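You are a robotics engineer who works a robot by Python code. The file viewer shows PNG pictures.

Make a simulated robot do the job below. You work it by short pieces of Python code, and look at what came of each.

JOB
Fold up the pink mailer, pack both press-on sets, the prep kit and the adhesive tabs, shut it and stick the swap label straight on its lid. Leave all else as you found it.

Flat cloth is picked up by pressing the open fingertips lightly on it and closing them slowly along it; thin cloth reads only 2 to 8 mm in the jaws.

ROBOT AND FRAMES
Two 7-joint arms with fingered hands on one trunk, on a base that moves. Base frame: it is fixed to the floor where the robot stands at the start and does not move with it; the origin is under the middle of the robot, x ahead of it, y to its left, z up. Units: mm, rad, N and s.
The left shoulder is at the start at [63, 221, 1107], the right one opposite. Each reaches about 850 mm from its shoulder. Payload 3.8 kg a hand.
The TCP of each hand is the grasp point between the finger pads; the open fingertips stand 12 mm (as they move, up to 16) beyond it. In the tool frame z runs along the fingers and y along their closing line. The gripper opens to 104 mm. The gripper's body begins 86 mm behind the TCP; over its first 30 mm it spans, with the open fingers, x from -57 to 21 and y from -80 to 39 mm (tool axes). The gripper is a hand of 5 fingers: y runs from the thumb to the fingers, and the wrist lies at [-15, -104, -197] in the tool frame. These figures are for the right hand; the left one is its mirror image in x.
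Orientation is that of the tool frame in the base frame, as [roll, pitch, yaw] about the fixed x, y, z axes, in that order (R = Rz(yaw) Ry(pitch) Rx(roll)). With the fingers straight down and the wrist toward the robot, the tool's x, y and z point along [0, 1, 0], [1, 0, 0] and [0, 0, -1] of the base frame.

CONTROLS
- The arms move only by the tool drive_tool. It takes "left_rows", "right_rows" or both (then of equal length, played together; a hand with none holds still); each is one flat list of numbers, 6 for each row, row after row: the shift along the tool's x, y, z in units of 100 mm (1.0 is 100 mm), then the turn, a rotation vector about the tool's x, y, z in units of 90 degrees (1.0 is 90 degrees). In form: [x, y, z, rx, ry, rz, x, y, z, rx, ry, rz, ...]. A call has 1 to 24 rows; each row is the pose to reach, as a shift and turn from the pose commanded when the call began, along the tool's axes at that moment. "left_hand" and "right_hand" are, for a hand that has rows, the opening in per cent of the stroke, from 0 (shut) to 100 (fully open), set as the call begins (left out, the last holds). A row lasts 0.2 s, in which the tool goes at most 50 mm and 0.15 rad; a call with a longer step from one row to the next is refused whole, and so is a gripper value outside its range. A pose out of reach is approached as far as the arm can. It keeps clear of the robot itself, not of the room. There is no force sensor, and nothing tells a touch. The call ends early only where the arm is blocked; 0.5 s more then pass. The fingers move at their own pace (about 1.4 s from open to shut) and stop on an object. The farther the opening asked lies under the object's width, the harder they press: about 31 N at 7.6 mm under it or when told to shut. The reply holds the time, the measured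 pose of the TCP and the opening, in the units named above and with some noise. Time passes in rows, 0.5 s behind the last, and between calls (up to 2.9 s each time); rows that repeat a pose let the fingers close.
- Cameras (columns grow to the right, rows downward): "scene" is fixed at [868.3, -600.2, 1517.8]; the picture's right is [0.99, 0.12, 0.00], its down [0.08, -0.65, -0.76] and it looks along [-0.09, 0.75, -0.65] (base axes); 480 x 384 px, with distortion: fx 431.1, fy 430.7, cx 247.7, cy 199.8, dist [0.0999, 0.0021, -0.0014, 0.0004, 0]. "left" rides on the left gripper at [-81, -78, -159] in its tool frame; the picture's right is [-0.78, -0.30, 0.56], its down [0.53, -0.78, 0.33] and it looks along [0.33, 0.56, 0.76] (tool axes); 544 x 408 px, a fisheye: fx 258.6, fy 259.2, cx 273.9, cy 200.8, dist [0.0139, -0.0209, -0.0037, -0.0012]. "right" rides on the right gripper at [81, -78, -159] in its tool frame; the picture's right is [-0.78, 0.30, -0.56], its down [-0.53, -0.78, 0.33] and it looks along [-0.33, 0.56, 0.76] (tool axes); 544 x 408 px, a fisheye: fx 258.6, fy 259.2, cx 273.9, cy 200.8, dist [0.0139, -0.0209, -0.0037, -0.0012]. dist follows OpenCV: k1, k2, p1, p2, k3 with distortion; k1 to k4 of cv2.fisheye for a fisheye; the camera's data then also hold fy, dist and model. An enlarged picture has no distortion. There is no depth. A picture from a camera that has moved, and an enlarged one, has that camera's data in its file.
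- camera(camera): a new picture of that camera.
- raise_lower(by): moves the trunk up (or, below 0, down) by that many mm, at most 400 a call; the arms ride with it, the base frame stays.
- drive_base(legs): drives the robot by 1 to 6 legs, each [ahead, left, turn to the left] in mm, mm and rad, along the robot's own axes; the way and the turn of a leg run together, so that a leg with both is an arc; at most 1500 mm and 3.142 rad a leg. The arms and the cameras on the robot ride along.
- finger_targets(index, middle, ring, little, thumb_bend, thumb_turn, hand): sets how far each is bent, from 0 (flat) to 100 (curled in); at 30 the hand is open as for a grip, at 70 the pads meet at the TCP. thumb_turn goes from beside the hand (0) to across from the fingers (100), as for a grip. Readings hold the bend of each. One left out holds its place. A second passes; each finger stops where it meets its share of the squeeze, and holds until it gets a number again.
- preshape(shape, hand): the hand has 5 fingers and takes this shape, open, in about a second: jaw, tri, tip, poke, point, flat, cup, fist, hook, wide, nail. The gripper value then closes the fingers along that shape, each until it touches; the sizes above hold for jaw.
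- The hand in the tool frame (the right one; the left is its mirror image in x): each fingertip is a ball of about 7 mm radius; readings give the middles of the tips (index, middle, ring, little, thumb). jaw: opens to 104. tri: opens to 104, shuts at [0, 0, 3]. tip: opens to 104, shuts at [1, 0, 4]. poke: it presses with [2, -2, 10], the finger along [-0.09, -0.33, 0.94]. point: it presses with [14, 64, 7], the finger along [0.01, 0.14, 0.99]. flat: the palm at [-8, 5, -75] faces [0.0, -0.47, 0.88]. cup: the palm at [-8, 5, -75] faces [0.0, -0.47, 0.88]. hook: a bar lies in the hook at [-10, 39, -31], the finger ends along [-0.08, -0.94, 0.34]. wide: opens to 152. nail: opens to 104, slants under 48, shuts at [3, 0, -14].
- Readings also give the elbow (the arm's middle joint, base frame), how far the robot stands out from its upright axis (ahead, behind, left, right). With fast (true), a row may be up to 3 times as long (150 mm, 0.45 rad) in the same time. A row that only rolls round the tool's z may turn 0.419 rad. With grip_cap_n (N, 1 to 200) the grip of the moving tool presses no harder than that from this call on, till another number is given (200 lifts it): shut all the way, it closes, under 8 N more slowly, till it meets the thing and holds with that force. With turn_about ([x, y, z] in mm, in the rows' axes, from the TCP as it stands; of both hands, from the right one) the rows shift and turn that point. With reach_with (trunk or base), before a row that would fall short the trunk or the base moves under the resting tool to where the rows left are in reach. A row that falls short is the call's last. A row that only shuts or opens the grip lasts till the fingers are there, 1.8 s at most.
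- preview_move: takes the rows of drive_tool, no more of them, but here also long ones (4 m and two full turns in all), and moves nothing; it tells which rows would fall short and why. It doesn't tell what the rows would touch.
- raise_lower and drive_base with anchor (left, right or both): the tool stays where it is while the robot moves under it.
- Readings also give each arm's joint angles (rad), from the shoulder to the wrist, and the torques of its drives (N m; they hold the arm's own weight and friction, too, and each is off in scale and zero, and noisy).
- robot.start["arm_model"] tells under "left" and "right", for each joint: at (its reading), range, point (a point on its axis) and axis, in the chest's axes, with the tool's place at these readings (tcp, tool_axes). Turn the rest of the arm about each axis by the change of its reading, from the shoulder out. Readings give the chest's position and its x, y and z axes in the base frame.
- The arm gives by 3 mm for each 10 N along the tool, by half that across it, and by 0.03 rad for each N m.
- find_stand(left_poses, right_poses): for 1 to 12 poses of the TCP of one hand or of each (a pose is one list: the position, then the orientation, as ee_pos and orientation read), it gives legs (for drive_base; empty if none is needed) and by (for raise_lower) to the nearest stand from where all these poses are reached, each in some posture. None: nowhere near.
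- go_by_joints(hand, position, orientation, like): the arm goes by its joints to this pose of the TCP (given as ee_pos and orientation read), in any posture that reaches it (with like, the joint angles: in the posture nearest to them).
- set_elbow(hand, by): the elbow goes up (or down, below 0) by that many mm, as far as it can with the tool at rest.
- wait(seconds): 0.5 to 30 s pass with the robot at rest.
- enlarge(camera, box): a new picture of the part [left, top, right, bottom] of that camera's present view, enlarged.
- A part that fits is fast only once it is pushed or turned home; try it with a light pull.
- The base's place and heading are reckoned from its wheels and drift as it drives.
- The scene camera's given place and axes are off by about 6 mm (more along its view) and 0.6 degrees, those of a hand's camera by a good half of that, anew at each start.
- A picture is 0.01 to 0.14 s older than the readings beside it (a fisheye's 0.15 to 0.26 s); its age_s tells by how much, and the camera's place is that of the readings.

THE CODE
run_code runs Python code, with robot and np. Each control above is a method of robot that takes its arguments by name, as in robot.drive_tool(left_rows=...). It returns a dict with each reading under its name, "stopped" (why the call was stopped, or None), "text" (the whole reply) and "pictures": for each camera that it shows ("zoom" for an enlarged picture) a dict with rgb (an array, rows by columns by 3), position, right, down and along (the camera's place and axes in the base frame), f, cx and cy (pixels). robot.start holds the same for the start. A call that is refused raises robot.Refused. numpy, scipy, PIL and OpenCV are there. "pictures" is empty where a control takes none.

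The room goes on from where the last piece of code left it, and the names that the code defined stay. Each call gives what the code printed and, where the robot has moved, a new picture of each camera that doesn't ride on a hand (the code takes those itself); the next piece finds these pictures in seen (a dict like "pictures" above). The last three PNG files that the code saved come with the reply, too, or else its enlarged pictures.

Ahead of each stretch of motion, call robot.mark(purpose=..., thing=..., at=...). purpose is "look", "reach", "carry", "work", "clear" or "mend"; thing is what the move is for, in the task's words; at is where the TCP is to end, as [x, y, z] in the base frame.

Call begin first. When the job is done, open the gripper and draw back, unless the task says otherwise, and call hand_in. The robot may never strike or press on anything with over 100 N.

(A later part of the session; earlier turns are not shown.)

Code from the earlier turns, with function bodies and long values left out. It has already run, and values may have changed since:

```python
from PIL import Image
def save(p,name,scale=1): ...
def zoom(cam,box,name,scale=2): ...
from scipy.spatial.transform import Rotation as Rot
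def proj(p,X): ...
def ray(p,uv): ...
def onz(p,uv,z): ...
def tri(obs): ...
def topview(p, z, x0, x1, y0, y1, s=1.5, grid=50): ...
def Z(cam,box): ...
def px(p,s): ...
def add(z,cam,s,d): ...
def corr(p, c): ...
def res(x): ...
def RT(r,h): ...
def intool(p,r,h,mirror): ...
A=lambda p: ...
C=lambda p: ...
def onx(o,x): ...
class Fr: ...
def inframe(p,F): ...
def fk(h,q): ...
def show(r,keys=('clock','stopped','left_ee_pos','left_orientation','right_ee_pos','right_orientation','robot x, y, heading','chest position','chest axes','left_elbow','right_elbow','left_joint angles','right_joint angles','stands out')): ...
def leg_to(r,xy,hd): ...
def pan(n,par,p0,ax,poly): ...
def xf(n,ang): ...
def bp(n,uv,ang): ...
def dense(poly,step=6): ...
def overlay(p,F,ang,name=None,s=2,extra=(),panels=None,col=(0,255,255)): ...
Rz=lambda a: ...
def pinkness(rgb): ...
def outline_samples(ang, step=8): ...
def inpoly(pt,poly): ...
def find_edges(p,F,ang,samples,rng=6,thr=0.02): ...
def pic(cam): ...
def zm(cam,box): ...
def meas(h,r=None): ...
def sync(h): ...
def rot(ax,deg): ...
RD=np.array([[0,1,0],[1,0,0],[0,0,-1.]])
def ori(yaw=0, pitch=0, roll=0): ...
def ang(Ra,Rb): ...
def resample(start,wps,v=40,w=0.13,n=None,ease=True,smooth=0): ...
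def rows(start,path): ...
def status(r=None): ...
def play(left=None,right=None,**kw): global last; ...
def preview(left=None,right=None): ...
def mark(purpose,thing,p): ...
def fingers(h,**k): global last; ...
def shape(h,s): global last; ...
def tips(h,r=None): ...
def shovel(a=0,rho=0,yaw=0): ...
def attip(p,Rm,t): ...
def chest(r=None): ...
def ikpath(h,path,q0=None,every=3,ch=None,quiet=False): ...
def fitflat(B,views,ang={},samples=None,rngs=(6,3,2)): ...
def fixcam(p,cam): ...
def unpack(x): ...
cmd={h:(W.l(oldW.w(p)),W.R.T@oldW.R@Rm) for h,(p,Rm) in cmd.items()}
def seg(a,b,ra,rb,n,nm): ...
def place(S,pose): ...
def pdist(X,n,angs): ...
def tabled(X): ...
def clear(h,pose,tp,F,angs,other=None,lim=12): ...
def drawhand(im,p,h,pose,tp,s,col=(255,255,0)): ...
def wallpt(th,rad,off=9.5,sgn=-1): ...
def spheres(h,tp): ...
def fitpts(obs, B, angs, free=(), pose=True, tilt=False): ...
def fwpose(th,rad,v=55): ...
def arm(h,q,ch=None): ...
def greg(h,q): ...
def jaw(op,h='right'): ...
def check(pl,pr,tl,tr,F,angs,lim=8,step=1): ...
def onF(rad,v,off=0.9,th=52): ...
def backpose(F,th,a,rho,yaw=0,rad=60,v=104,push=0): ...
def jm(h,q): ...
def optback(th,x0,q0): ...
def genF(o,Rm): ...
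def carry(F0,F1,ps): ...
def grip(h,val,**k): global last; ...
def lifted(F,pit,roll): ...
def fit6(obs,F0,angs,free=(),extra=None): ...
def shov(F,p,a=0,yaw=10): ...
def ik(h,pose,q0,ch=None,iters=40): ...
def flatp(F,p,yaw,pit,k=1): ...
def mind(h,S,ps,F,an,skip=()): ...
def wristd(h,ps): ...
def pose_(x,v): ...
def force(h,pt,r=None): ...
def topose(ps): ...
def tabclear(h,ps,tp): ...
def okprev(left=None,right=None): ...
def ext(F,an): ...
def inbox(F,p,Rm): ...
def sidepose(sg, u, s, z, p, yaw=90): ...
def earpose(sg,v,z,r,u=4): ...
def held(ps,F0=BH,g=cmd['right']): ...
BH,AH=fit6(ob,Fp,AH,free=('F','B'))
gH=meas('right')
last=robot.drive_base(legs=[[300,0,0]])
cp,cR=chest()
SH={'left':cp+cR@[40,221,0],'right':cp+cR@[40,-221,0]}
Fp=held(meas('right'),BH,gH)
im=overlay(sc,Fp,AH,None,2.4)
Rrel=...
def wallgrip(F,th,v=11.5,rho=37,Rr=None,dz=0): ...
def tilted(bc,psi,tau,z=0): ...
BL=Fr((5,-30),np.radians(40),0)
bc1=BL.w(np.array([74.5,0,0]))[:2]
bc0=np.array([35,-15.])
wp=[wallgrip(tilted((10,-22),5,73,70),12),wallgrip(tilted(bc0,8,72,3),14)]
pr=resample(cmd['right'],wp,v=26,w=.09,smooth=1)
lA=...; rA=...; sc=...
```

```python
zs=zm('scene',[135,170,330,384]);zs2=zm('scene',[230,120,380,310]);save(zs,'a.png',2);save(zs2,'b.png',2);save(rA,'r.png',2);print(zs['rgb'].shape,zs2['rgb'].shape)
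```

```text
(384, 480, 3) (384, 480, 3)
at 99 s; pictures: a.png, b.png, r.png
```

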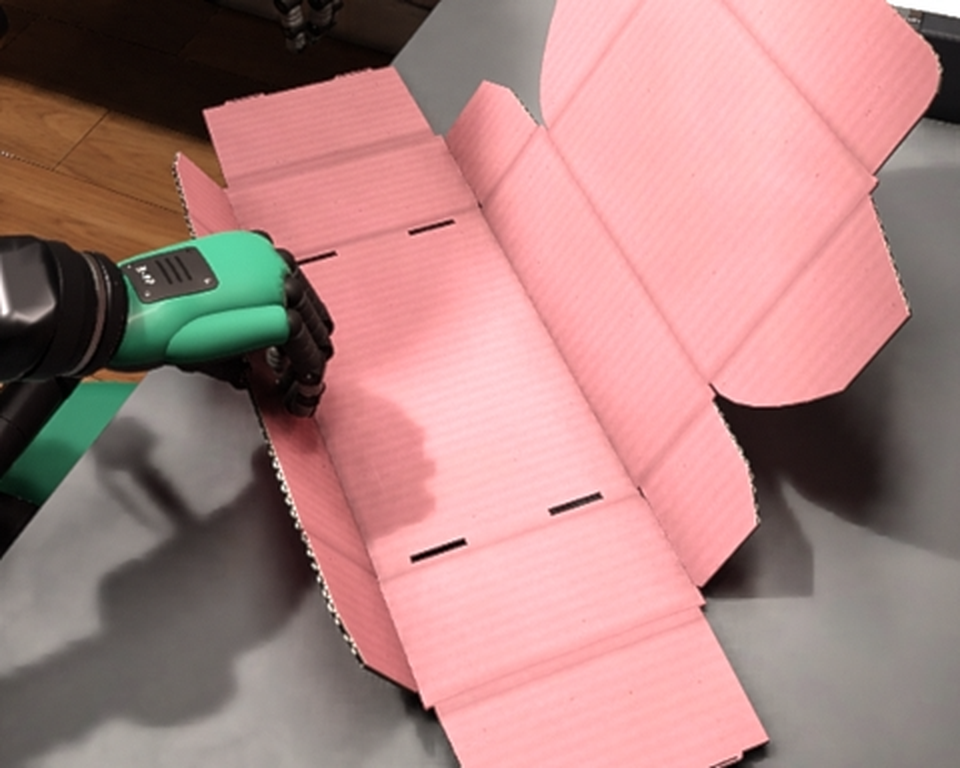

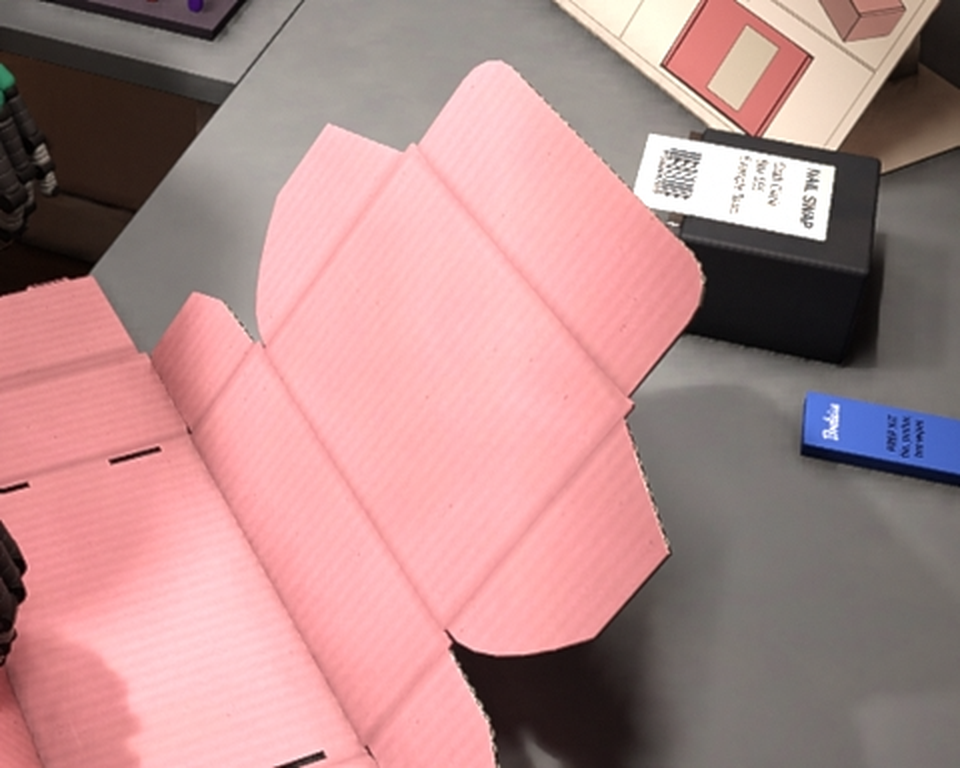

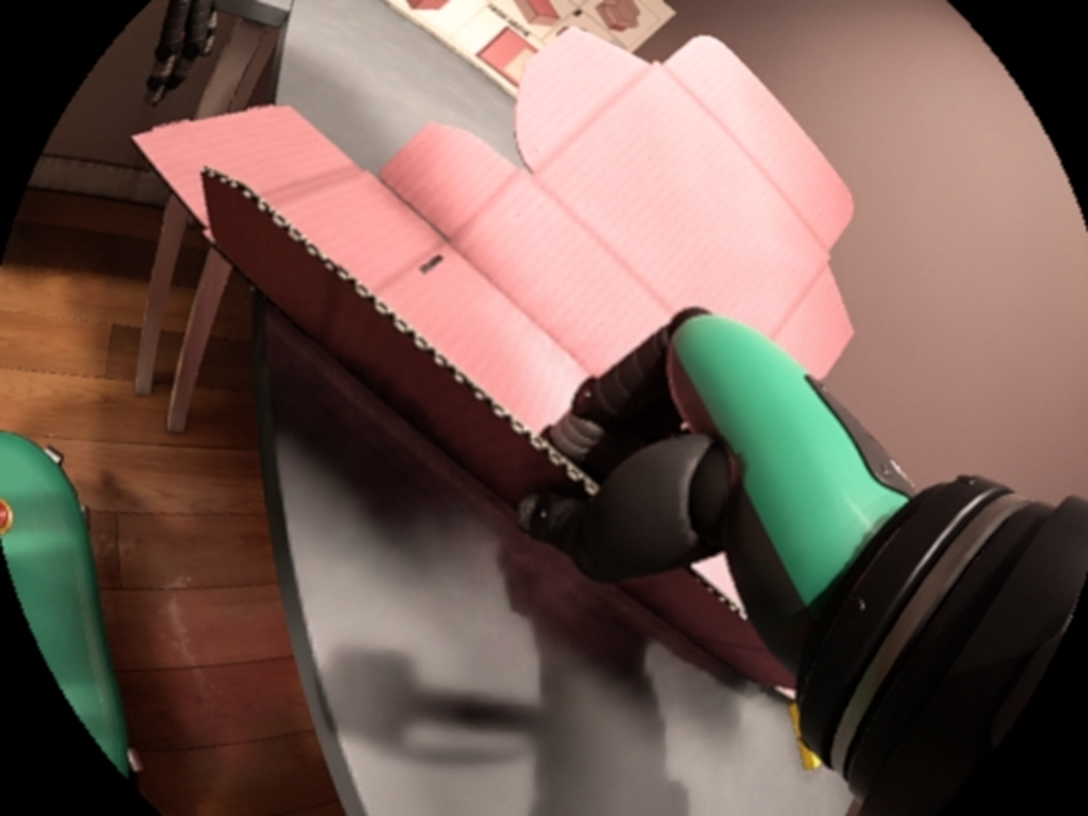

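```python
def P2(q): return px(q,2)
obS=[(zs,'base',(39.5,112.2),P2((431,227))),(zs,'base',(-39.5,-112.2),P2((439,550))),(zs,'base',(39.5,-112.2),P2((576,503))),(zs,'iL',(-68.4,270),P2((203,110))),(zs,'iL',(68.4,270),P2((394,68))),
(zs,'iR',(68.4,-270),P2((767,740))),(zs,'oR',(-75.5,-192.4),P2((426,708))),(zs,'oR',(75.5,-192.4),P2((704,602))),(zs,'eFL',(-129.2,185.5),P2((179,153))),(zs,'eFR',(-129.2,-185.5),P2((363,664))),
(zs,'eBL',(129.2,185.4),P2((486,81))),(zs,'eBR',(129.2,-185.4),P2((757,522))),(zs2,'dL',(262.9,171.1),P2((329,124))),(zs2,'dR',(262.9,-171.1),P2((668,550))),(zs2,'lid',(292.3,108),P2((414,143))),(zs2,'lid',(292.3,-108),P2((633,406)))]
obH=[(rA,'iL',(-68.4,270),P2((132,137))),(rA,'iL',(68.4,270),P2((290,107))),(rA,'base',(39.5,112.2),P2((432,264))),(rA,'eFL',(-129.2,185.5),P2((205,170))),(rA,'eBL',(129.2,185.4),P2((433,124))),(rA,'dL',(262.9,171.1),P2((573,27))),(rA,'dR',(262.9,-171.1),P2((853,332))),(rA,'lid',(292.3,108),P2((658,61))),(rA,'oL',(-75.5,192.4),P2((203,233))),
(lA,'iL',(68.4,270),P2((415,160))),(lA,'iL',(-68.4,270),P2((697,70))),(lA,'eBL',(129.2,185.4),P2((341,30)))]
Bs,As=fitpts(obS,BL,{'F':65,'B':58},free=('F','B'));Bh,Ah=fitpts(obH,BL,{'F':65,'B':58},free=('F','B'))
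fit6(obS,Bs,As,free=('F','B'));fit6(obH,Bh,Ah,free=('F','B'))
p,Rm=meas('right');print('pinch in F flat', (Bh.l(p)-xf('F',Ah)[1])@xf('F',Ah)[0]);RF=(Bh.R@xf('F',Ah)[0]);print((RF.T@Rm).round(3))
print(((Bh.l(tips('right'))-xf('F',Ah)[1])@xf('F',Ah)[0]).round(1));print(last['right_fingertips'],last['right_bend'])
```

```text
pose [  7.7 -25.9] 43.9 {'F': 63.4, 'B': 54.5} res mm [1.4 2.  0.9 3.6 1.2 2.6 2.8 0.7 1.  0.8 3.  1.1 3.3 1.7 2.8 2.3]
pose [  9.1 -18. ] 44.3 {'F': 67.0, 'B': 50.8} res mm [7.8 1.5 2.3 1.3 4.2 3.  0.3 1.5 4.6 2.3 8.1 2.9]
pose [  6.5 -21.4  -4.8] [ 0.3  1.7 44.1] {'F': 59.3, 'B': 56.2} res [1.  0.8 0.7 2.4 0.4 1.5 0.7 0.5 1.8 1.2 1.3 0.8 1.  1.1 1.1 0.5]
pose [ 10.4 -18.5   3.1] [ 0.1  3.9 44.8] {'F': 56.9, 'B': 55.6} res [1.4 1.2 3.  1.4 2.5 2.1 0.8 1.  1.8 2.9 1.4 1.9]
pinch in F flat [-114.38855374   12.96176269    0.7765998 ]
[[-0.021  0.102  0.995]
 [ 0.987  0.161  0.004]
 [-0.159  0.982 -0.104]]
[[-110.5   19.3    1.3]
 [-110.8    1.3    3. ]
 [-115.1  -14.     3.2]
 [-126.3  -28.4   10.4]
 [-112.1   10.8   -9.2]]
[[6.1, 1.9, 3.8], [-11.9, 0.7, 3.3], [-27.0, -2.0, -1.1], [-42.1, 1.6, -13.0], [-0.6, -9.9, 3.3]] [71.0, 72.0, 72.0, 72.0, 69.0, 100.0]
at 99 s; pictures: none, as the robot has not moved
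```

```python
B=Fr((10,-19),np.radians(44.5),0);AN={'F':55,'B':56}
tpL=np.array(last['left_fingertips']);print(tpL)
def bpose(p,Rm,F=None):
    F=F or B;return F.w(np.array(p,float)),F.R@Rm
def lidpush(be,off=9.5,v=122,rad=152,p=45,F=None):
    Rm=rot('y',max(0,90-be))@ori(-90,p);t=wallpt(be,rad,off+1.8,1);t[1]=v
    return bpose(*attip(t,Rm,tpL[0]),F)
p0=B.l(cmd['right'][0]);R0_=B.R.T@cmd['right'][1];print(p0)
wr=[bpose(p0+[-6,0,8],R0_),bpose(p0+[-28,-4,48],R0_),bpose([-105,-60,112],ori(10,12)),bpose([-60,-205,112],ori(12,4)),bpose([-8,-238,60],ori(12,0)),bpose([-5,-238,20],ori(12,0))]
pr=[(cmd['right'][0],cmd['right'][1])]+resample(cmd['right'],wr,v=38,smooth=1)+[bpose([-5,-238,11],ori(12,0)),bpose([-5,-238,7],ori(12,0))]
a=lidpush(56,32,215);b=lidpush(56,24,122)
wl=[(cmd['left'][0]+[5,0,70],ori(-20,5)),(np.array([-170,300,110.]),ori(-35,30)),a,b]
pl=resample(cmd['left'],wl,n=len(pr),smooth=1);print(len(pr),max(ang(x[1],y[1]) for x,y in zip(pl,pl[1:])),max(np.linalg.norm(x[0]-y[0]) for x,y in zip(pl,pl[1:])))
check(pl,pr,tpL,lambda i: jaw(min(75,15*i+5)),B,AN,lim=12)
print([tabclear('left',p,tpL) for p in pl]);ikpath('left',pl,every=4);ikpath('right',pr,every=4)
for be in (56,70,90,110,130,150,165):
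    ps=lidpush(be,p=45 if be<130 else 45-(be-130)*.4);an={'F':45,'B':be}
    print(be,'L',clear('left',ps,tpL,B,an,('right',pr[-1],jaw(75)),10),'| R',clear('right',pr[-1],jaw(75),B,an,None,25),tabclear('left',ps,tpL))
okprev(pl,pr)
```

```text
[[  -6.8   59.3    2. ]
 [  10.9   59.2    3.8]
 [  28.1   59.9    1.4]
 [  46.9   66.8  -26.1]
 [-107.7  -40.1  -86.2]]
[-87.47077291  13.19099034  34.90219043]
15 0.129246569005495 34.175025280570054
0 L  | R F/thumb:-9 F/index:9 F/middle:11
1 L  | R F/thumb:-6
2 L  | R F/thumb:9
12 L  | R iR/middle:8 iR/thumb:8 iR/index:9 table/middle:10 table/thumb:10 table/index:11
13 L  | R iR/middle:-1 iR/thumb:-1 iR/index:0 table/middle:1 table/thumb:1 table/index:2 iR/ring:4 table/ring:6
14 L dL/index:12 | R iR/middle:-5 iR/thumb:-5 iR/index:-4 table/middle:-3 table/thumb:-3 table/index:-2 iR/ring:0 table/ring:2
[(65, 137), (75, 146), (83, 158), (86, 171), (93, 181), (107, 183), (122, 175), (124, 162), (115, 144), (105, 123), (95, 101), (79, 81), (74, 79), (75, 88), (76, 97)]
0 [-0.83  0.56  0.09  2.19  0.47 -0.86 -0.03] err 0.0 0.0 elbow [-647.  377.  322.] wrist [-343.  314.  212.]
4 [-1.04  0.71  0.32  2.21  1.32 -0.36 -0.77] err 0.0 0.0 elbow [-657.  416.  378.] wrist [-362.  375.  238.]
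8 [-0.48  0.58  0.25  1.75  1.98 -0.83 -1.33] err 0.0 0.0 elbow [-572.  388.  284.] wrist [-260.  445.  193.]
12 [ 0.1   0.43  0.08  1.08  2.04 -1.15 -1.28] err 0.0 0.0 elbow [-429.  347.  247.] wrist [-143.  446.  118.]
14 [ 0.22  0.35  0.03  1.03  1.95 -1.09 -1.26] err 0.0 0.0 elbow [-398.  322.  245.] wrist [-103.  400.  120.]
0 [ 0.4   0.8  -1.03  1.71  0.96 -0.35 -0.28] err 0.0 0.0 elbow [-375. -411.  308.] wrist [-149. -201.  195.]
4 [ 0.61  0.96 -1.02  1.74  1.38 -0.55 -0.48] err 0.0 0.0 elbow [-355. -444.  360.] wrist [ -95. -259.  279.]
8 [ 0.91  0.63 -0.98  1.01  1.62 -0.91 -0.95] err 0.0 0.0 elbow [-267. -370.  364.] wrist [  49. -307.  296.]
12 [ 1.12  0.12 -0.93  0.2   1.71 -0.86 -1.49] err 87.4 10.6 elbow [-206. -228.  391.] wrist [  97. -234.  261.]
14 [ 1.1   0.11 -0.93  0.2   1.73 -0.84 -1.52] err 97.9 11.7 elbow [-208. -225.  387.] wrist [  93. -229.  254.]
56 L dL/index:-3 lid/index:9 | R iR/middle:-5 iR/thumb:-5 iR/index:-4 table/middle:-3 table/thumb:-3 table/index:-2 iR/ring:0 table/ring:2 iR/little:14 sR/index:16 table/little:16 oR/index:22 (84, 108)
70 L dL/index:-3 lid/index:9 | R iR/middle:-5 iR/thumb:-5 iR/index:-4 table/middle:-3 table/thumb:-3 table/index:-2 iR/ring:0 table/ring:2 iR/little:14 sR/index:16 table/little:16 oR/index:22 (110, 142)
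90 L dL/index:-3 lid/index:9 | R iR/middle:-5 iR/thumb:-5 iR/index:-4 table/middle:-3 table/thumb:-3 table/index:-2 iR/ring:0 table/ring:2 iR/little:14 sR/index:16 table/little:16 oR/index:22 (132, 183)
110 L dL/index:2 lid/index:9 | R iR/middle:-5 iR/thumb:-5 iR/index:-4 table/middle:-3 table/thumb:-3 table/index:-2 iR/ring:0 table/ring:2 iR/little:14 sR/index:16 table/little:16 oR/index:22 (131, 202)
130 L dL/index:2 lid/index:9 | R iR/middle:-5 iR/thumb:-5 iR/index:-4 table/middle:-3 table/thumb:-3 table/index:-2 iR/ring:0 table/ring:2 iR/little:14 sR/index:16 table/little:16 oR/index:22 eBR/index:24 (117, 211)
150 L dL/index:2 lid/index:9 dL/middle:10 | R iR/middle:-5 iR/thumb:-5 iR/index:-4 table/middle:-3 table/thumb:-3 table/index:-2 iR/ring:0 table/ring:2 iR/little:14 sR/index:16 table/little:16 oR/index:22 (79, 235)
165 L dL/index:2 dL/middle:5 lid/index:9 | R iR/middle:-5 iR/thumb:-5 iR/index:-4 table/middle:-3 table/thumb:-3 table/index:-2 iR/ring:0 table/ring:2 iR/little:14 sR/index:16 table/little:16 oR/index:22 (43, 245)
PREVIEW: right hand would fall short: row 11, 12, 13, 14, 15 (row 11: the arm is stretched; short by 11.0 mm and 0.017 rad; the last pose is in reach with the trunk moved by -200.0 mm; with reach_with the robot looks for a place from which the rows are in reach)
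at 99 s; pictures: scene
```

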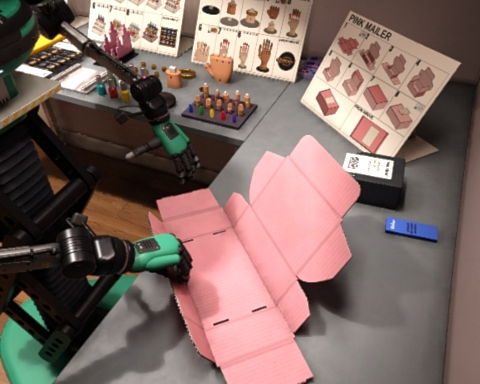

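```python
g0=(cmd['right'][0]+[0,0,-6],cmd['right'][1])
a=lidpush(56,34,215);b=lidpush(56,24,122)
wl=[(cmd['left'][0]+[5,0,70],ori(-20,5)),(np.array([-170,295,115.]),ori(-35,30)),a,b]
pl=resample(cmd['left'],wl,v=42,smooth=1);n0=len(pl)
bes=np.linspace(56,122,8)[1:];pl+=[lidpush(be,12 if be<100 else 9.5) for be in bes]
pr=resample(cmd['right'],[g0],n=4);pr+=[g0]*(len(pl)-len(pr));print(len(pl))
check(pl,pr,tpL,jaw(0),B,lambda i:{'F':58,'B':56 if i<n0 else bes[i-n0]},lim=10,step=1)
wr=[bpose(p0+[-6,0,4],R0_),bpose(p0+[-32,-4,42],R0_),bpose([-170,-20,92],ori(6,22)),bpose([-262,-50,90],ori(0,30))]
pr2=[g0]+resample(g0,wr,v=34,smooth=1)
print('exit');check([pl[-1]],pr2,tpL,lambda i: jaw(min(60,15*i+5)),B,{'F':55,'B':124},lim=30)
print(clear('right',pr2[-1],jaw(60),B,{'F':45,'B':145},None,60),clear('right',pr2[-1],jaw(60),B,{'F':45,'B':165},None,60))
print(okprev(pl,pr),okprev([pl[-1]],pr2))
```

```text
23
0 L  | R F/thumb:-10 F/index:4 F/middle:6
1 L  | R F/thumb:-11 F/index:3 F/middle:6
2 L  | R F/thumb:-12 F/index:2 F/middle:5 F/ring:9
3 L  | R F/thumb:-13 F/index:2 F/middle:4 F/ring:9
4 L  | R F/thumb:-13 F/index:2 F/middle:4 F/ring:9
5 L  | R F/thumb:-13 F/index:2 F/middle:4 F/ring:9
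6 L  | R F/thumb:-13 F/index:2 F/middle:4 F/ring:9
7 L  | R F/thumb:-13 F/index:2 F/middle:4 F/ring:9
8 L  | R F/thumb:-13 F/index:2 F/middle:4 F/ring:9
9 L  | R F/thumb:-13 F/index:2 F/middle:4 F/ring:9
10 L  | R F/thumb:-13 F/index:2 F/middle:4 F/ring:9
11 L  | R F/thumb:-13 F/index:2 F/middle:4 F/ring:9
12 L  | R F/thumb:-13 F/index:2 F/middle:4 F/ring:9
13 L  | R F/thumb:-13 F/index:2 F/middle:4 F/ring:9
14 L  | R F/thumb:-13 F/index:2 F/middle:4 F/ring:9
15 L  | R F/thumb:-13 F/index:2 F/middle:4 F/ring:9
16 L dL/index:0 | R F/thumb:-13 F/index:2 F/middle:4 F/ring:9
17 L dL/index:0 | R F/thumb:-13 F/index:2 F/middle:4 F/ring:9
18 L dL/index:0 | R F/thumb:-13 F/index:2 F/middle:4 F/ring:9
19 L dL/index:1 | R F/thumb:-13 F/index:2 F/middle:4 F/ring:9
20 L dL/index:2 lid/index:9 | R F/thumb:-13 F/index:2 F/middle:4 F/ring:9
21 L dL/index:2 lid/index:9 | R F/thumb:-13 F/index:2 F/middle:4 F/ring:9
22 L dL/index:2 lid/index:9 | R F/thumb:-13 F/index:2 F/middle:4 F/ring:9
exit
0 L dL/index:7 lid/index:13 dL/middle:21 lid/middle:24 | R F/thumb:-12 F/index:5 F/middle:8 F/ring:12 table/thumb:16 F/little:20 base/index:20 base/middle:21 table/index:22 base/thumb:23 table/middle:23 base/ring:26 table/ring:27
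1 L dL/index:7 lid/index:13 dL/middle:21 lid/middle:24 | R F/thumb:-6 F/index:13 F/middle:16 F/ring:20 F/little:28
2 L dL/index:7 lid/index:13 dL/middle:21 lid/middle:24 | R F/thumb:12 F/index:18 F/middle:21 F/ring:25
3 L dL/index:7 lid/index:13 dL/middle:21 lid/middle:24 | R F/index:21 F/middle:22 F/ring:28
4 L dL/index:7 lid/index:13 dL/middle:21 lid/middle:24 | R 
5 L dL/index:7 lid/index:13 dL/middle:21 lid/middle:24 | R 
6 L dL/index:7 lid/index:13 dL/middle:21 lid/middle:24 | R 
7 L dL/index:7 lid/index:13 dL/middle:21 lid/middle:24 | R 
8 L dL/index:7 lid/index:13 dL/middle:21 lid/middle:24 | R 
 T/index:33 T/middle:33 T/ring:38 T/little:50
True True
at 99 s; pictures: scene
```

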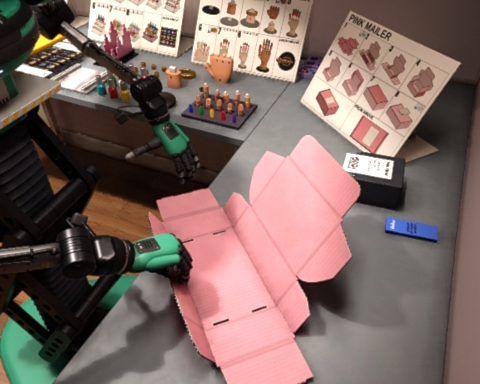

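```python
mark('mend','pink mailer (back wall crease)',pl[-1][0]);play(left=pl,right=pr);status()
sc=pic('scene');rA=pic('right');lA=pic('left');AN={'F':62,'B':122}
overlay(sc,B,AN,'sc.png',2.4);overlay(rA,B,AN,'r.png',2);overlay(lA,B,AN,'l.png',2);print(force('right',cmd['right'][0]))
```

```text
Traceback (most recent call last):
  File "code92", line 1, in <module>
    mark('mend','pink mailer (back wall crease)',pl[-1][0]);play(left=pl,right=pr);status()
                                                            ~~~~^^^^^^^^^^^^^^^^^^
  File "code16", line 48, in play
    last=robot.drive_tool(**a,**(kw if i==0 else {k_:v_ for k_,v_ in kw.items() if not k_.endswith('_hand')}))
Refused: row 17 steps farther than a row can; nothing moved
at 99 s; pictures: scene
```

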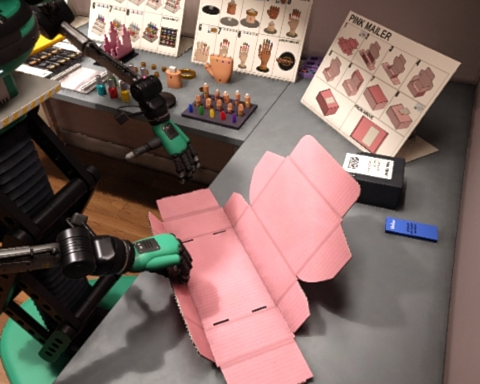

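```python
def steps(h,p):
    q=[cmd[h]]+p;return round(max(np.linalg.norm(x[0]-y[0]) for x,y in zip(q,q[1:])),1),round(max(ang(x[1],y[1]) for x,y in zip(q,q[1:])),3)
pl=resample(cmd['left'],wl,n=15,smooth=1)
bes=np.array([63,71,79,87,95,103,110,117,122]);pl+=[lidpush(be,12 if be<100 else 9.5) for be in bes]
pr=resample(cmd['right'],[g0],n=4);print(steps('left',pl),len(pl))
if okprev(pl,pr):
    mark('mend','pink mailer (back wall crease)',pl[-1][0]);play(left=pl,right=pr);status()
    sc=pic('scene');rA=pic('right');lA=pic('left');AN={'F':62,'B':122}
    overlay(sc,B,AN,'sc.png',2.4);overlay(rA,B,AN,'r.png',2);overlay(lA,B,AN,'l.png',2);print(force('right',cmd['right'][0]))
```

```text
(np.float64(34.1), np.float64(0.14)) 24
left pos [-101.1  105.4   95.1] err [-2.5 -0.8  0.7] roterr [-0.  -0.3  0.4] open 151.9 q [-0.35  0.44 -0.18  1.84  1.97 -0.52 -1.72]
right pos [-65.4 -71.6  31.2] err [-3.7 -0.7  2.3] roterr [ 0.2 -0.1  0. ] open 0.1 q [ 0.39  0.8  -1.03  1.71  0.95 -0.34 -0.28]
t 104.2 stopped None
(array([ 2.9,  0.7, -3.5]), array([ 0.33, -0.69,  0.31,  0.06,  0.06, -0.21, -0.07]))
at 104 s; pictures: scene, sc.png, r.png, l.png
```

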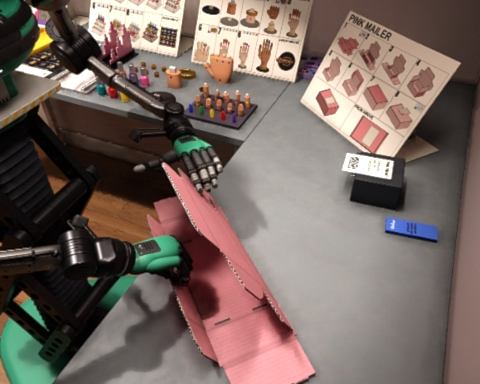

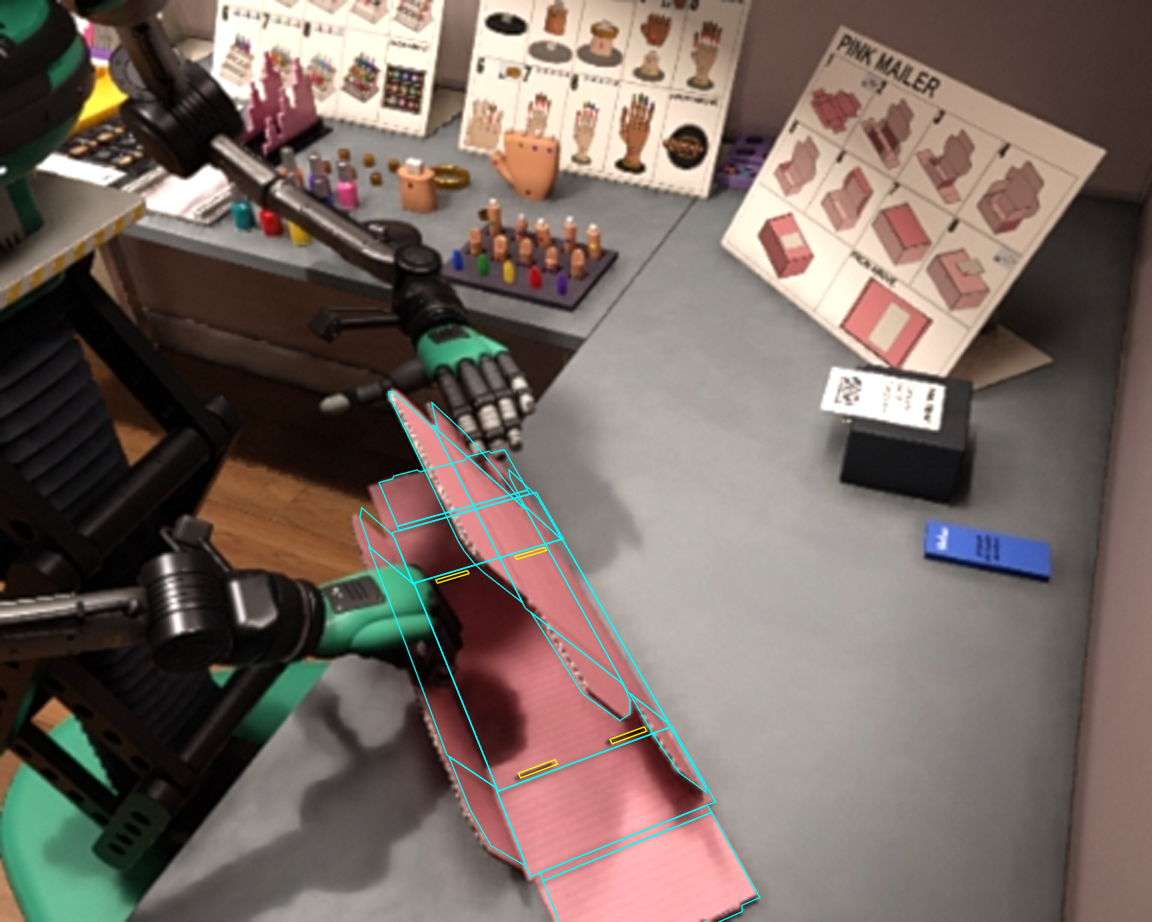

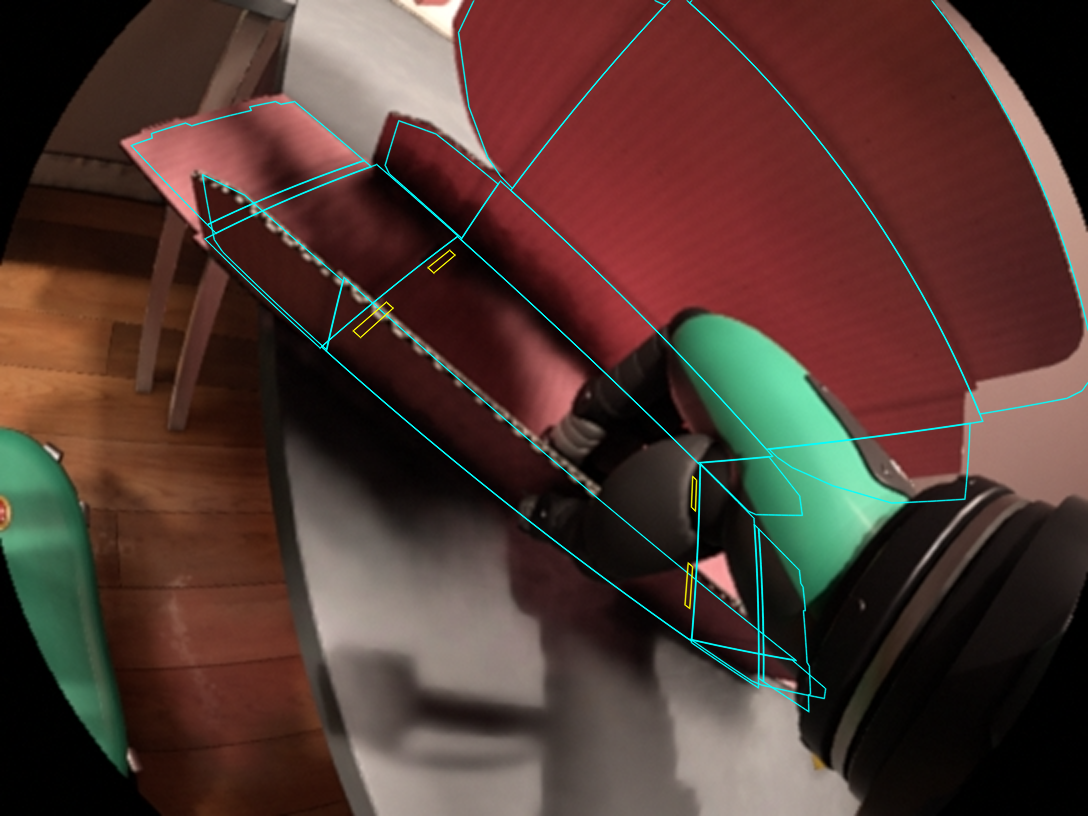

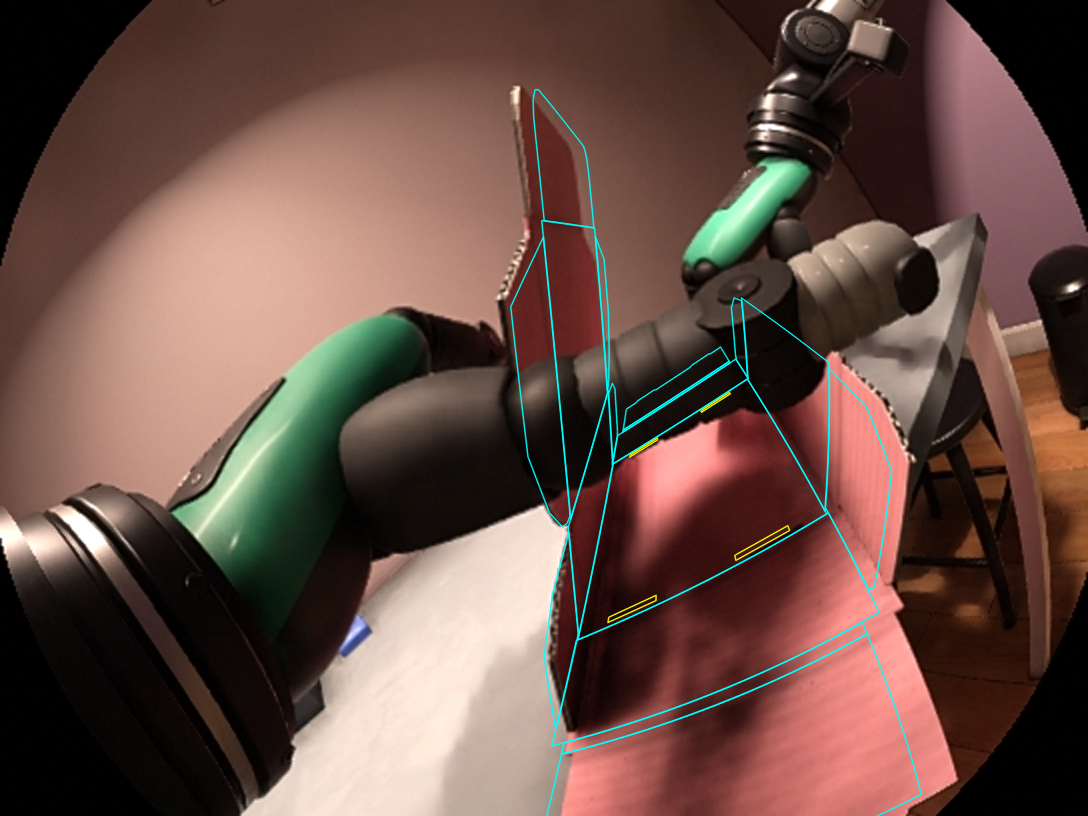

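```python
pl2=[lidpush(be) for be in (124,125,125,125,126,128,130,132,134)]
print(len(pr2),steps('right',pr2));check(pl2,pr2,tpL,lambda i: jaw(min(60,15*i+5)),B,lambda i:{'F':55,'B':(124,125,125,125,126,128,130,132,134)[i]},lim=1)
print([round(min(mind('right',spheres('right',jaw(50)),p,B,{'F':55,'B':be})[k] for k in ('lid','T'))) for p,be in zip(pr2,(124,125,125,125,126,128,130,132,134))])
if okprev(pl2,pr2):
    mark('mend','pink mailer (back wall crease)',pl2[-1][0]);play(left=pl2,right=pr2,right_hand=60);status()
    sc=pic('scene');rA=pic('right');lA=pic('left');AN={'F':45,'B':134}
    overlay(sc,B,AN,'sc.png',2.4);overlay(rA,B,AN,'r.png',2);overlay(lA,B,AN,'l.png',2)
```

```text
9 (np.float64(30.1), np.float64(0.057))
0 L  | R F/thumb:-12
1 L  | R F/thumb:-6
[46, 43, 45, 56, 70, 83, 97, 109, 117]
left pos [-120.5   86.9   78.5] err [-3.1 -0.7  1.8] roterr [-0.2 -0.4  0.2] open 152.2 q [-0.4   0.38 -0.19  1.83  1.97 -0.53 -1.8 ]
right pos [-147.3 -239.    91.9] err [-5.5 -0.7  1.9] roterr [ 0.2 -0.1  0. ] open 61.8 q [-0.66  0.98  0.01  1.96  2.35 -0.38 -1.72]
t 106.8 stopped None
at 107 s; pictures: scene, sc.png, r.png, l.png
```

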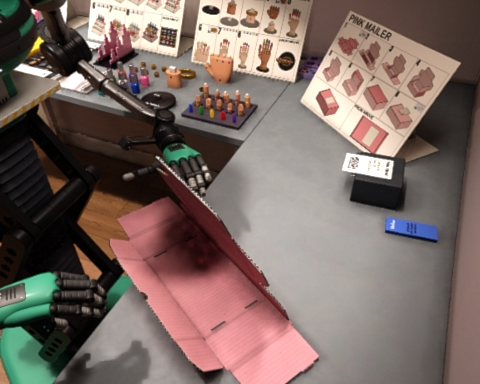

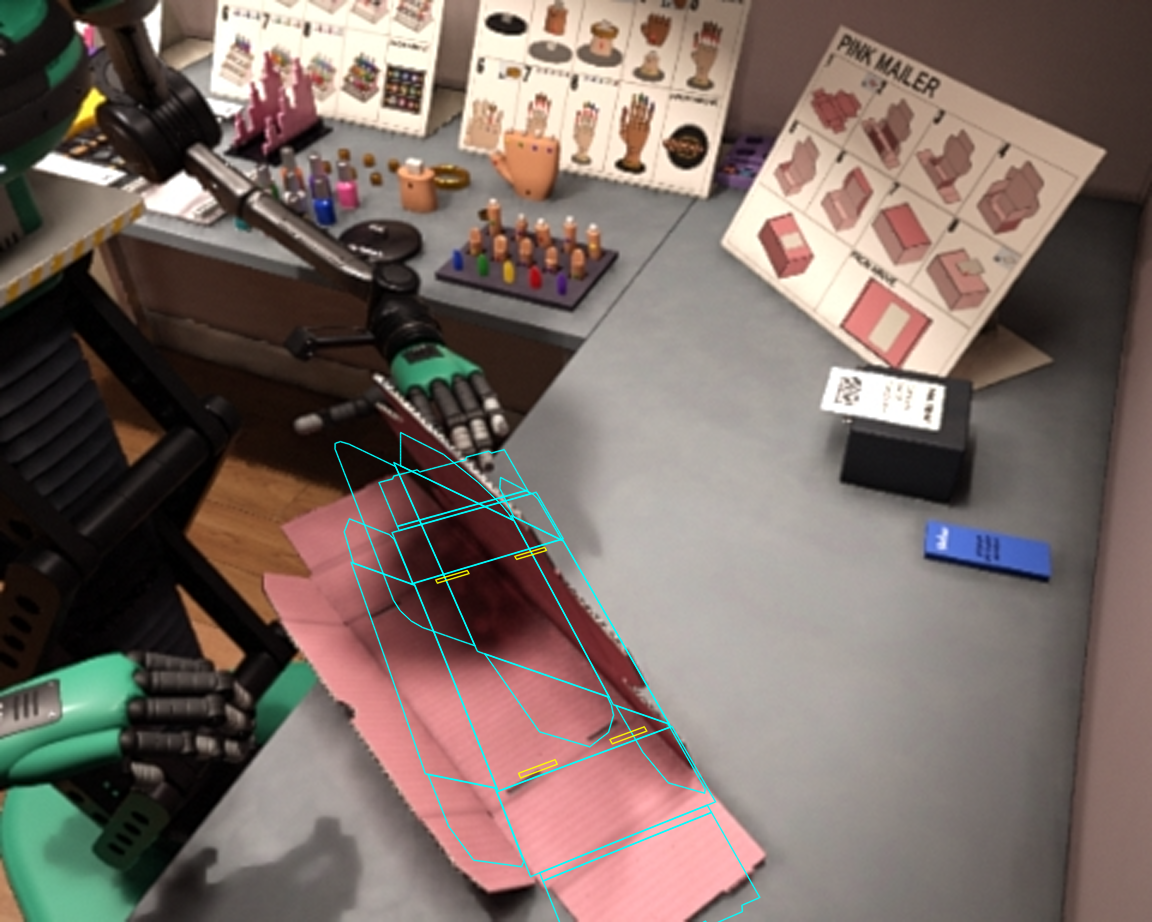

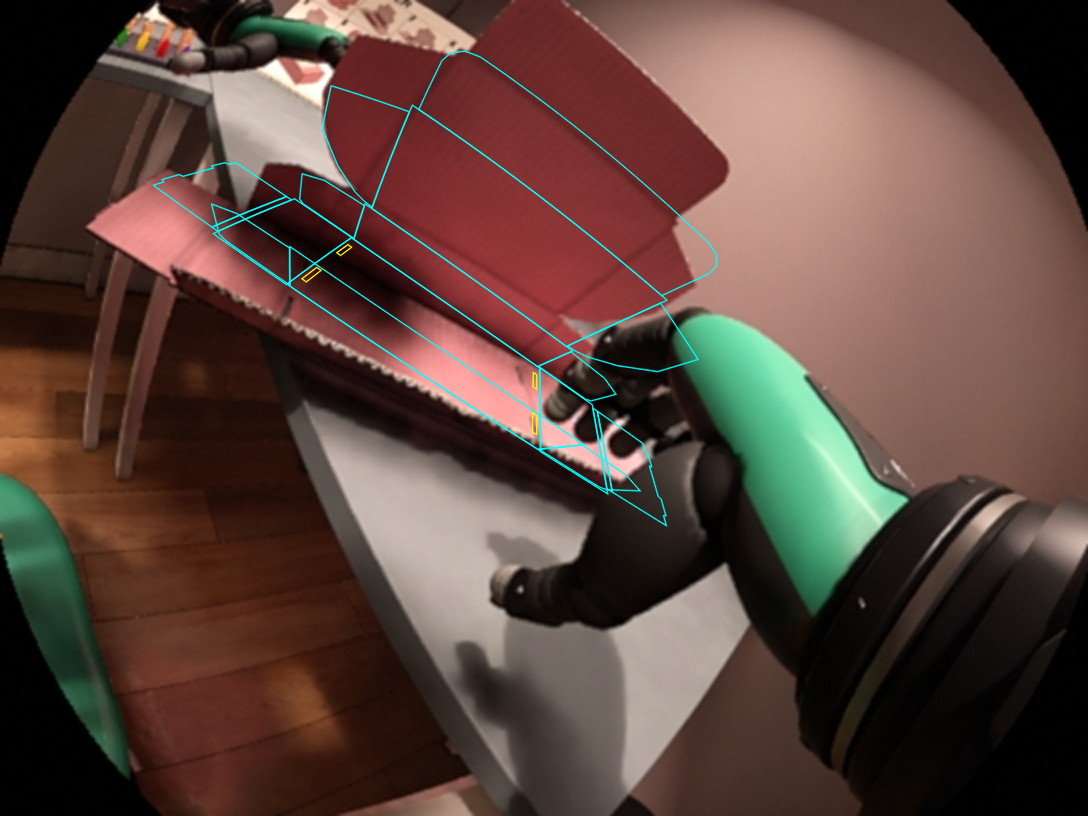

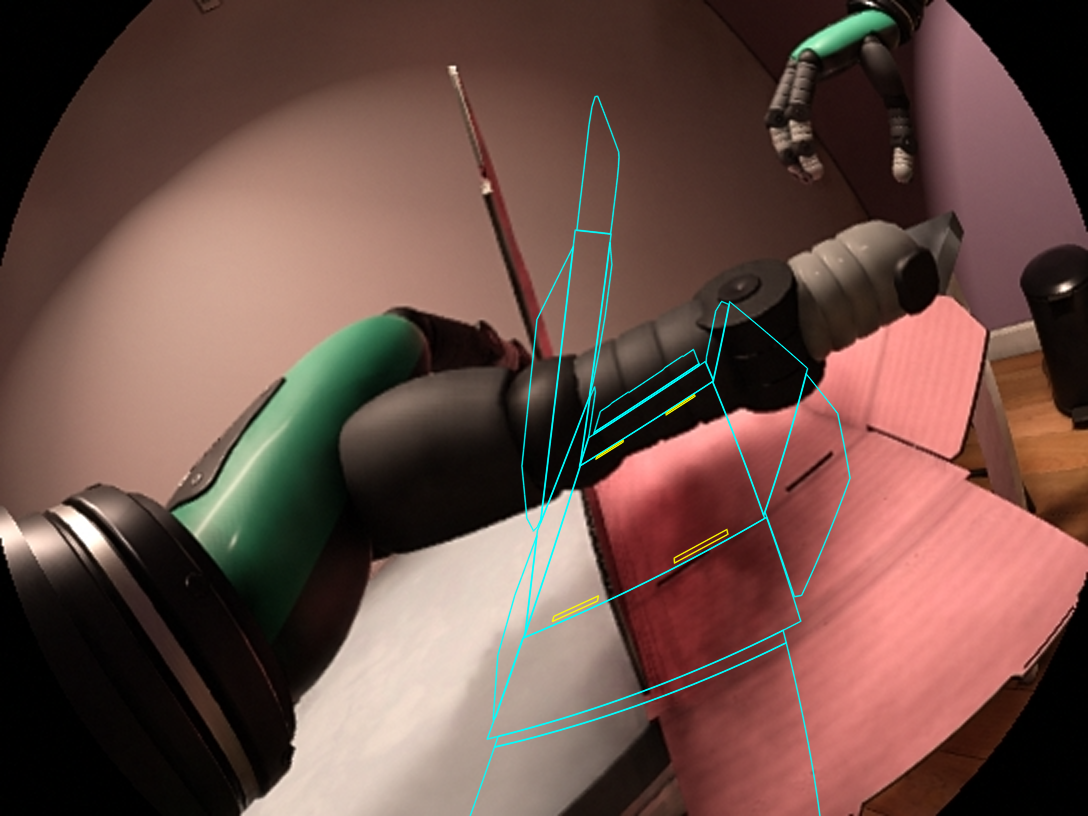

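```python
zs=zm('scene',[100,150,330,384]);save(zs,'a.png',2);save(rA,'r.png',2);save(lA,'l.png',2)
```

```text
at 107 s; pictures: a.png, r.png, l.png
```

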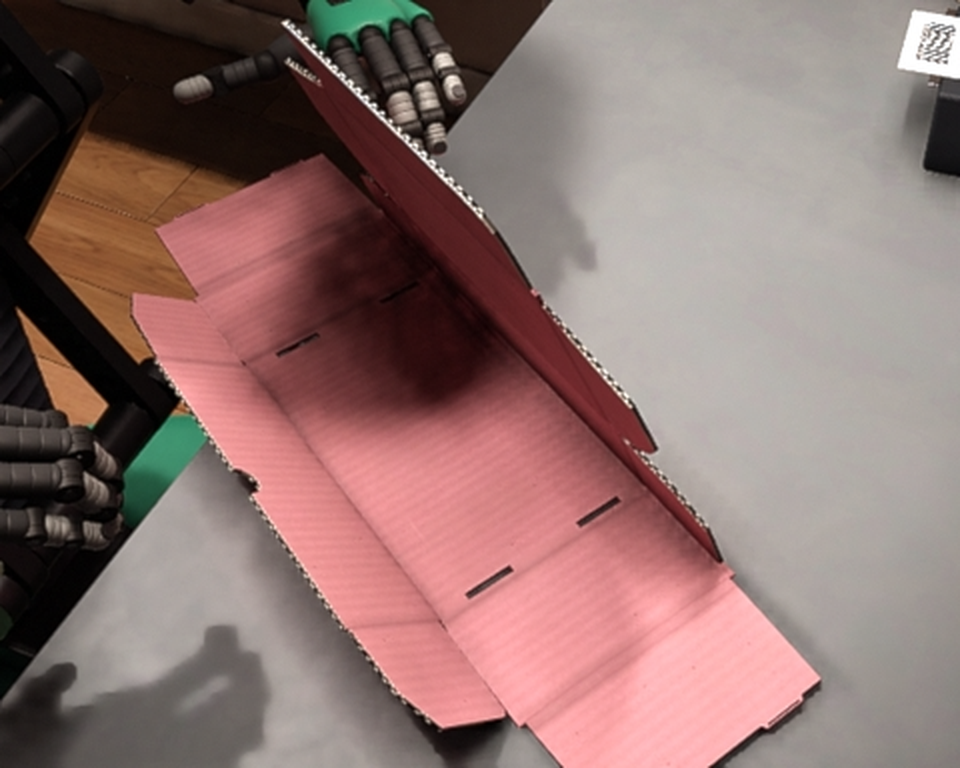

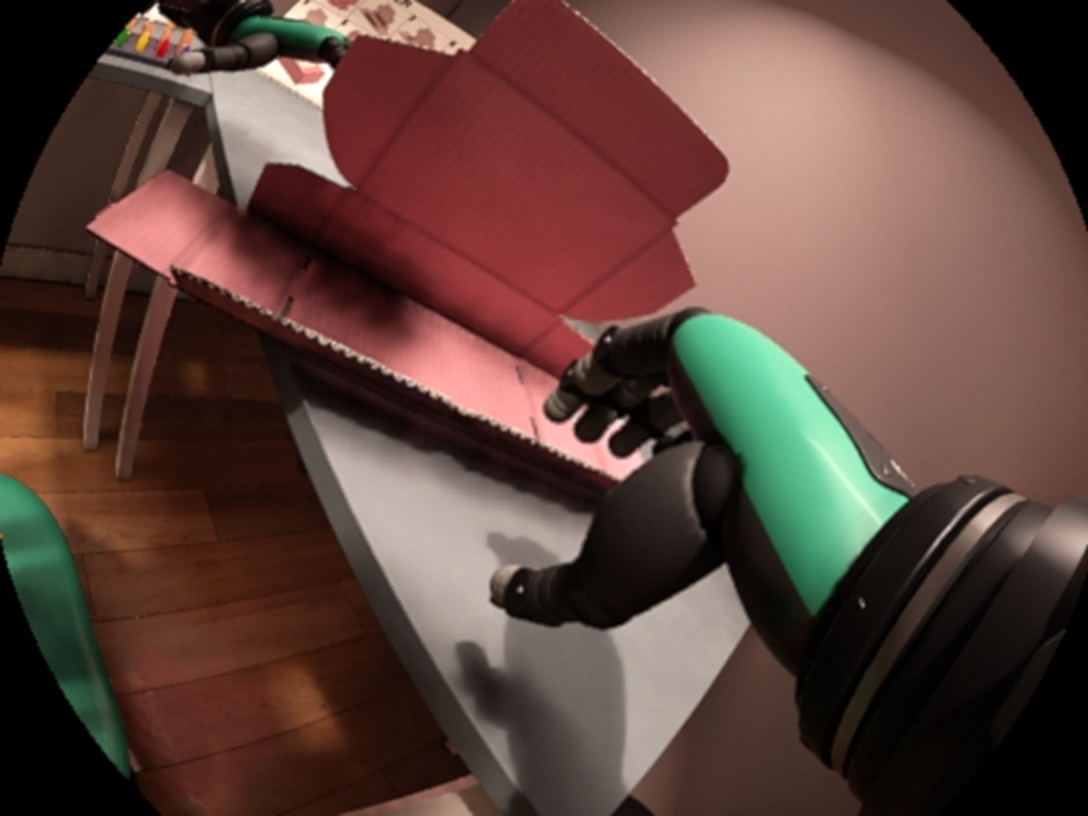

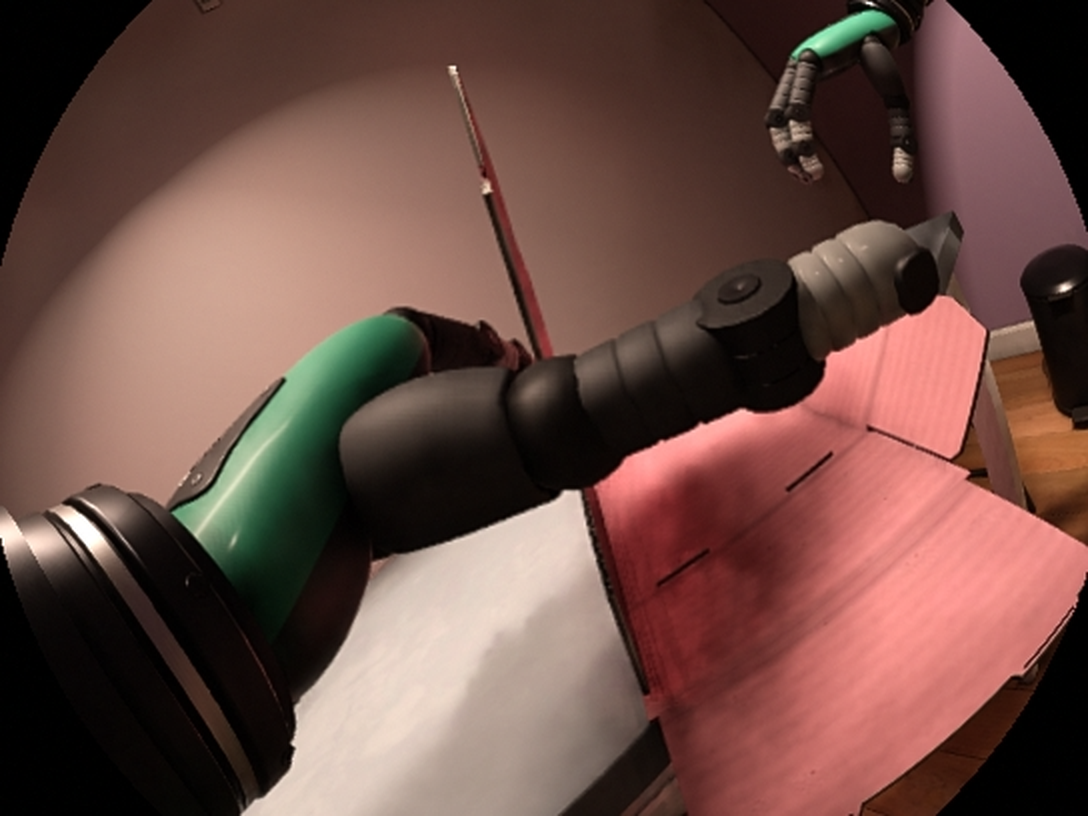

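```python
obS=[(zs,'base',(39.5,112.2),P2((399,293))),(zs,'base',(-39.5,112.2),P2((298,344))),(zs,'base',(-39.5,-112.2),P2((490,582))),(zs,'base',(39.5,-112.2),P2((599,512))),(zs,'iL',(-68.4,270),P2((156,229))),(zs,'iL',(68.4,270),P2((325,154))),
(zs,'iR',(68.4,-270),P2((821,680))),(zs,'oR',(-75.5,-192.4),P2((517,726))),(zs,'oR',(75.5,-192.4),P2((733,574))),(zs,'eFL',(-129.2,185.5),P2((134,294))),(zs,'eFR',(-129.2,-185.5),P2((441,727))),(zs,'lid',(292.3,-108),P2((535,292)))]
obH=[(rA,'iL',(-68.4,270),P2((87,228))),(rA,'iL',(68.4,270),P2((169,171))),(rA,'eFL',(-129.2,185.5),P2((173,268))),(rA,'eBL',(129.2,185.4),P2((267,164))),(rA,'dL',(262.9,171.1),P2((354,37))),(rA,'dR',(262.9,-171.1),P2((695,285))),(rA,'lid',(292.3,108),P2((466,51))),(rA,'lid',(292.3,-108),P2((677,221))),
(lA,'base',(39.5,112.2),P2((683,568))),(lA,'base',(-39.5,112.2),P2((809,472))),(lA,'oL',(-75.5,192.4),P2((971,472))),(lA,'oL',(75.5,192.4),P2((648,719))),(lA,'dL',(262.9,171.1),P2((486,186))),(lA,'eFL',(-129.2,185.5),P2((988,332)))]
Bs,As=fitpts(obS,B,{'F':35,'B':108},free=('F','B'));Bh,Ah=fitpts(obH,B,{'F':35,'B':108},free=('F','B'))
fit6(obS,Bs,As,free=('F','B'));fit6(obH,Bh,Ah,free=('F','B'))
print(Bh.l(tips('left')).round())
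# table edge in the hand cameras
for p,qs in ((rA,[(215,98),(240,208),(268,335),(345,495),(440,672),(520,800)]),(lA,[(665,728),(570,803)])):
    print([onz(p,P2(q),-1.8).round()[:2].tolist() for q in qs])
print([onz(zs,P2(q),-1.8).round()[:2].tolist() for q in [(550,3),(450,130),(205,445),(5,685)]])
```

```text
pose [-18.4 -49.6] 58.2 {'F': 40.3, 'B': 109.5} res mm [2.  1.2 0.7 0.6 1.4 1.5 2.  0.8 1.7 3.  0.6 2. ]
pose [-18.4 -42. ] 59.0 {'F': 40.8, 'B': 109.9} res mm [3.3 3.4 1.8 1.8 4.3 3.4 4.4 4.  2.3 1.3 2.8 0.9 2.  1.9]
pose [-19.6 -47.6  -3.4] [-0.2 -0.6 58.1] {'F': 41.3, 'B': 108.8} res [1.5 0.2 1.  0.7 1.3 0.7 0.7 0.2 0.9 1.1 0.4 1. ]
pose [-18.7 -42.   -0.9] [ 0.3  0.3 59. ] {'F': 40.0, 'B': 109.8} res [2.6 3.6 1.9 1.8 4.7 1.8 3.6 4.1 2.  1.1 2.7 0.9 2.7 1.9]
[[ 41. 113. 119.]
 [ 57. 108. 118.]
 [ 74. 105. 120.]
 [ 96. 115. 145.]
 [-24. 267. 110.]]
[[-129.0, 441.0], [-142.0, 122.0], [-158.0, -46.0], [-155.0, -168.0], [-159.0, -269.0], [-164.0, -339.0]]
[[-153.0, 121.0], [-143.0, 164.0]]
[[-128.0, 399.0], [-135.0, 212.0], [-146.0, -117.0], [-159.0, -292.0]]
at 107 s; pictures: none, as the robot has not moved
```

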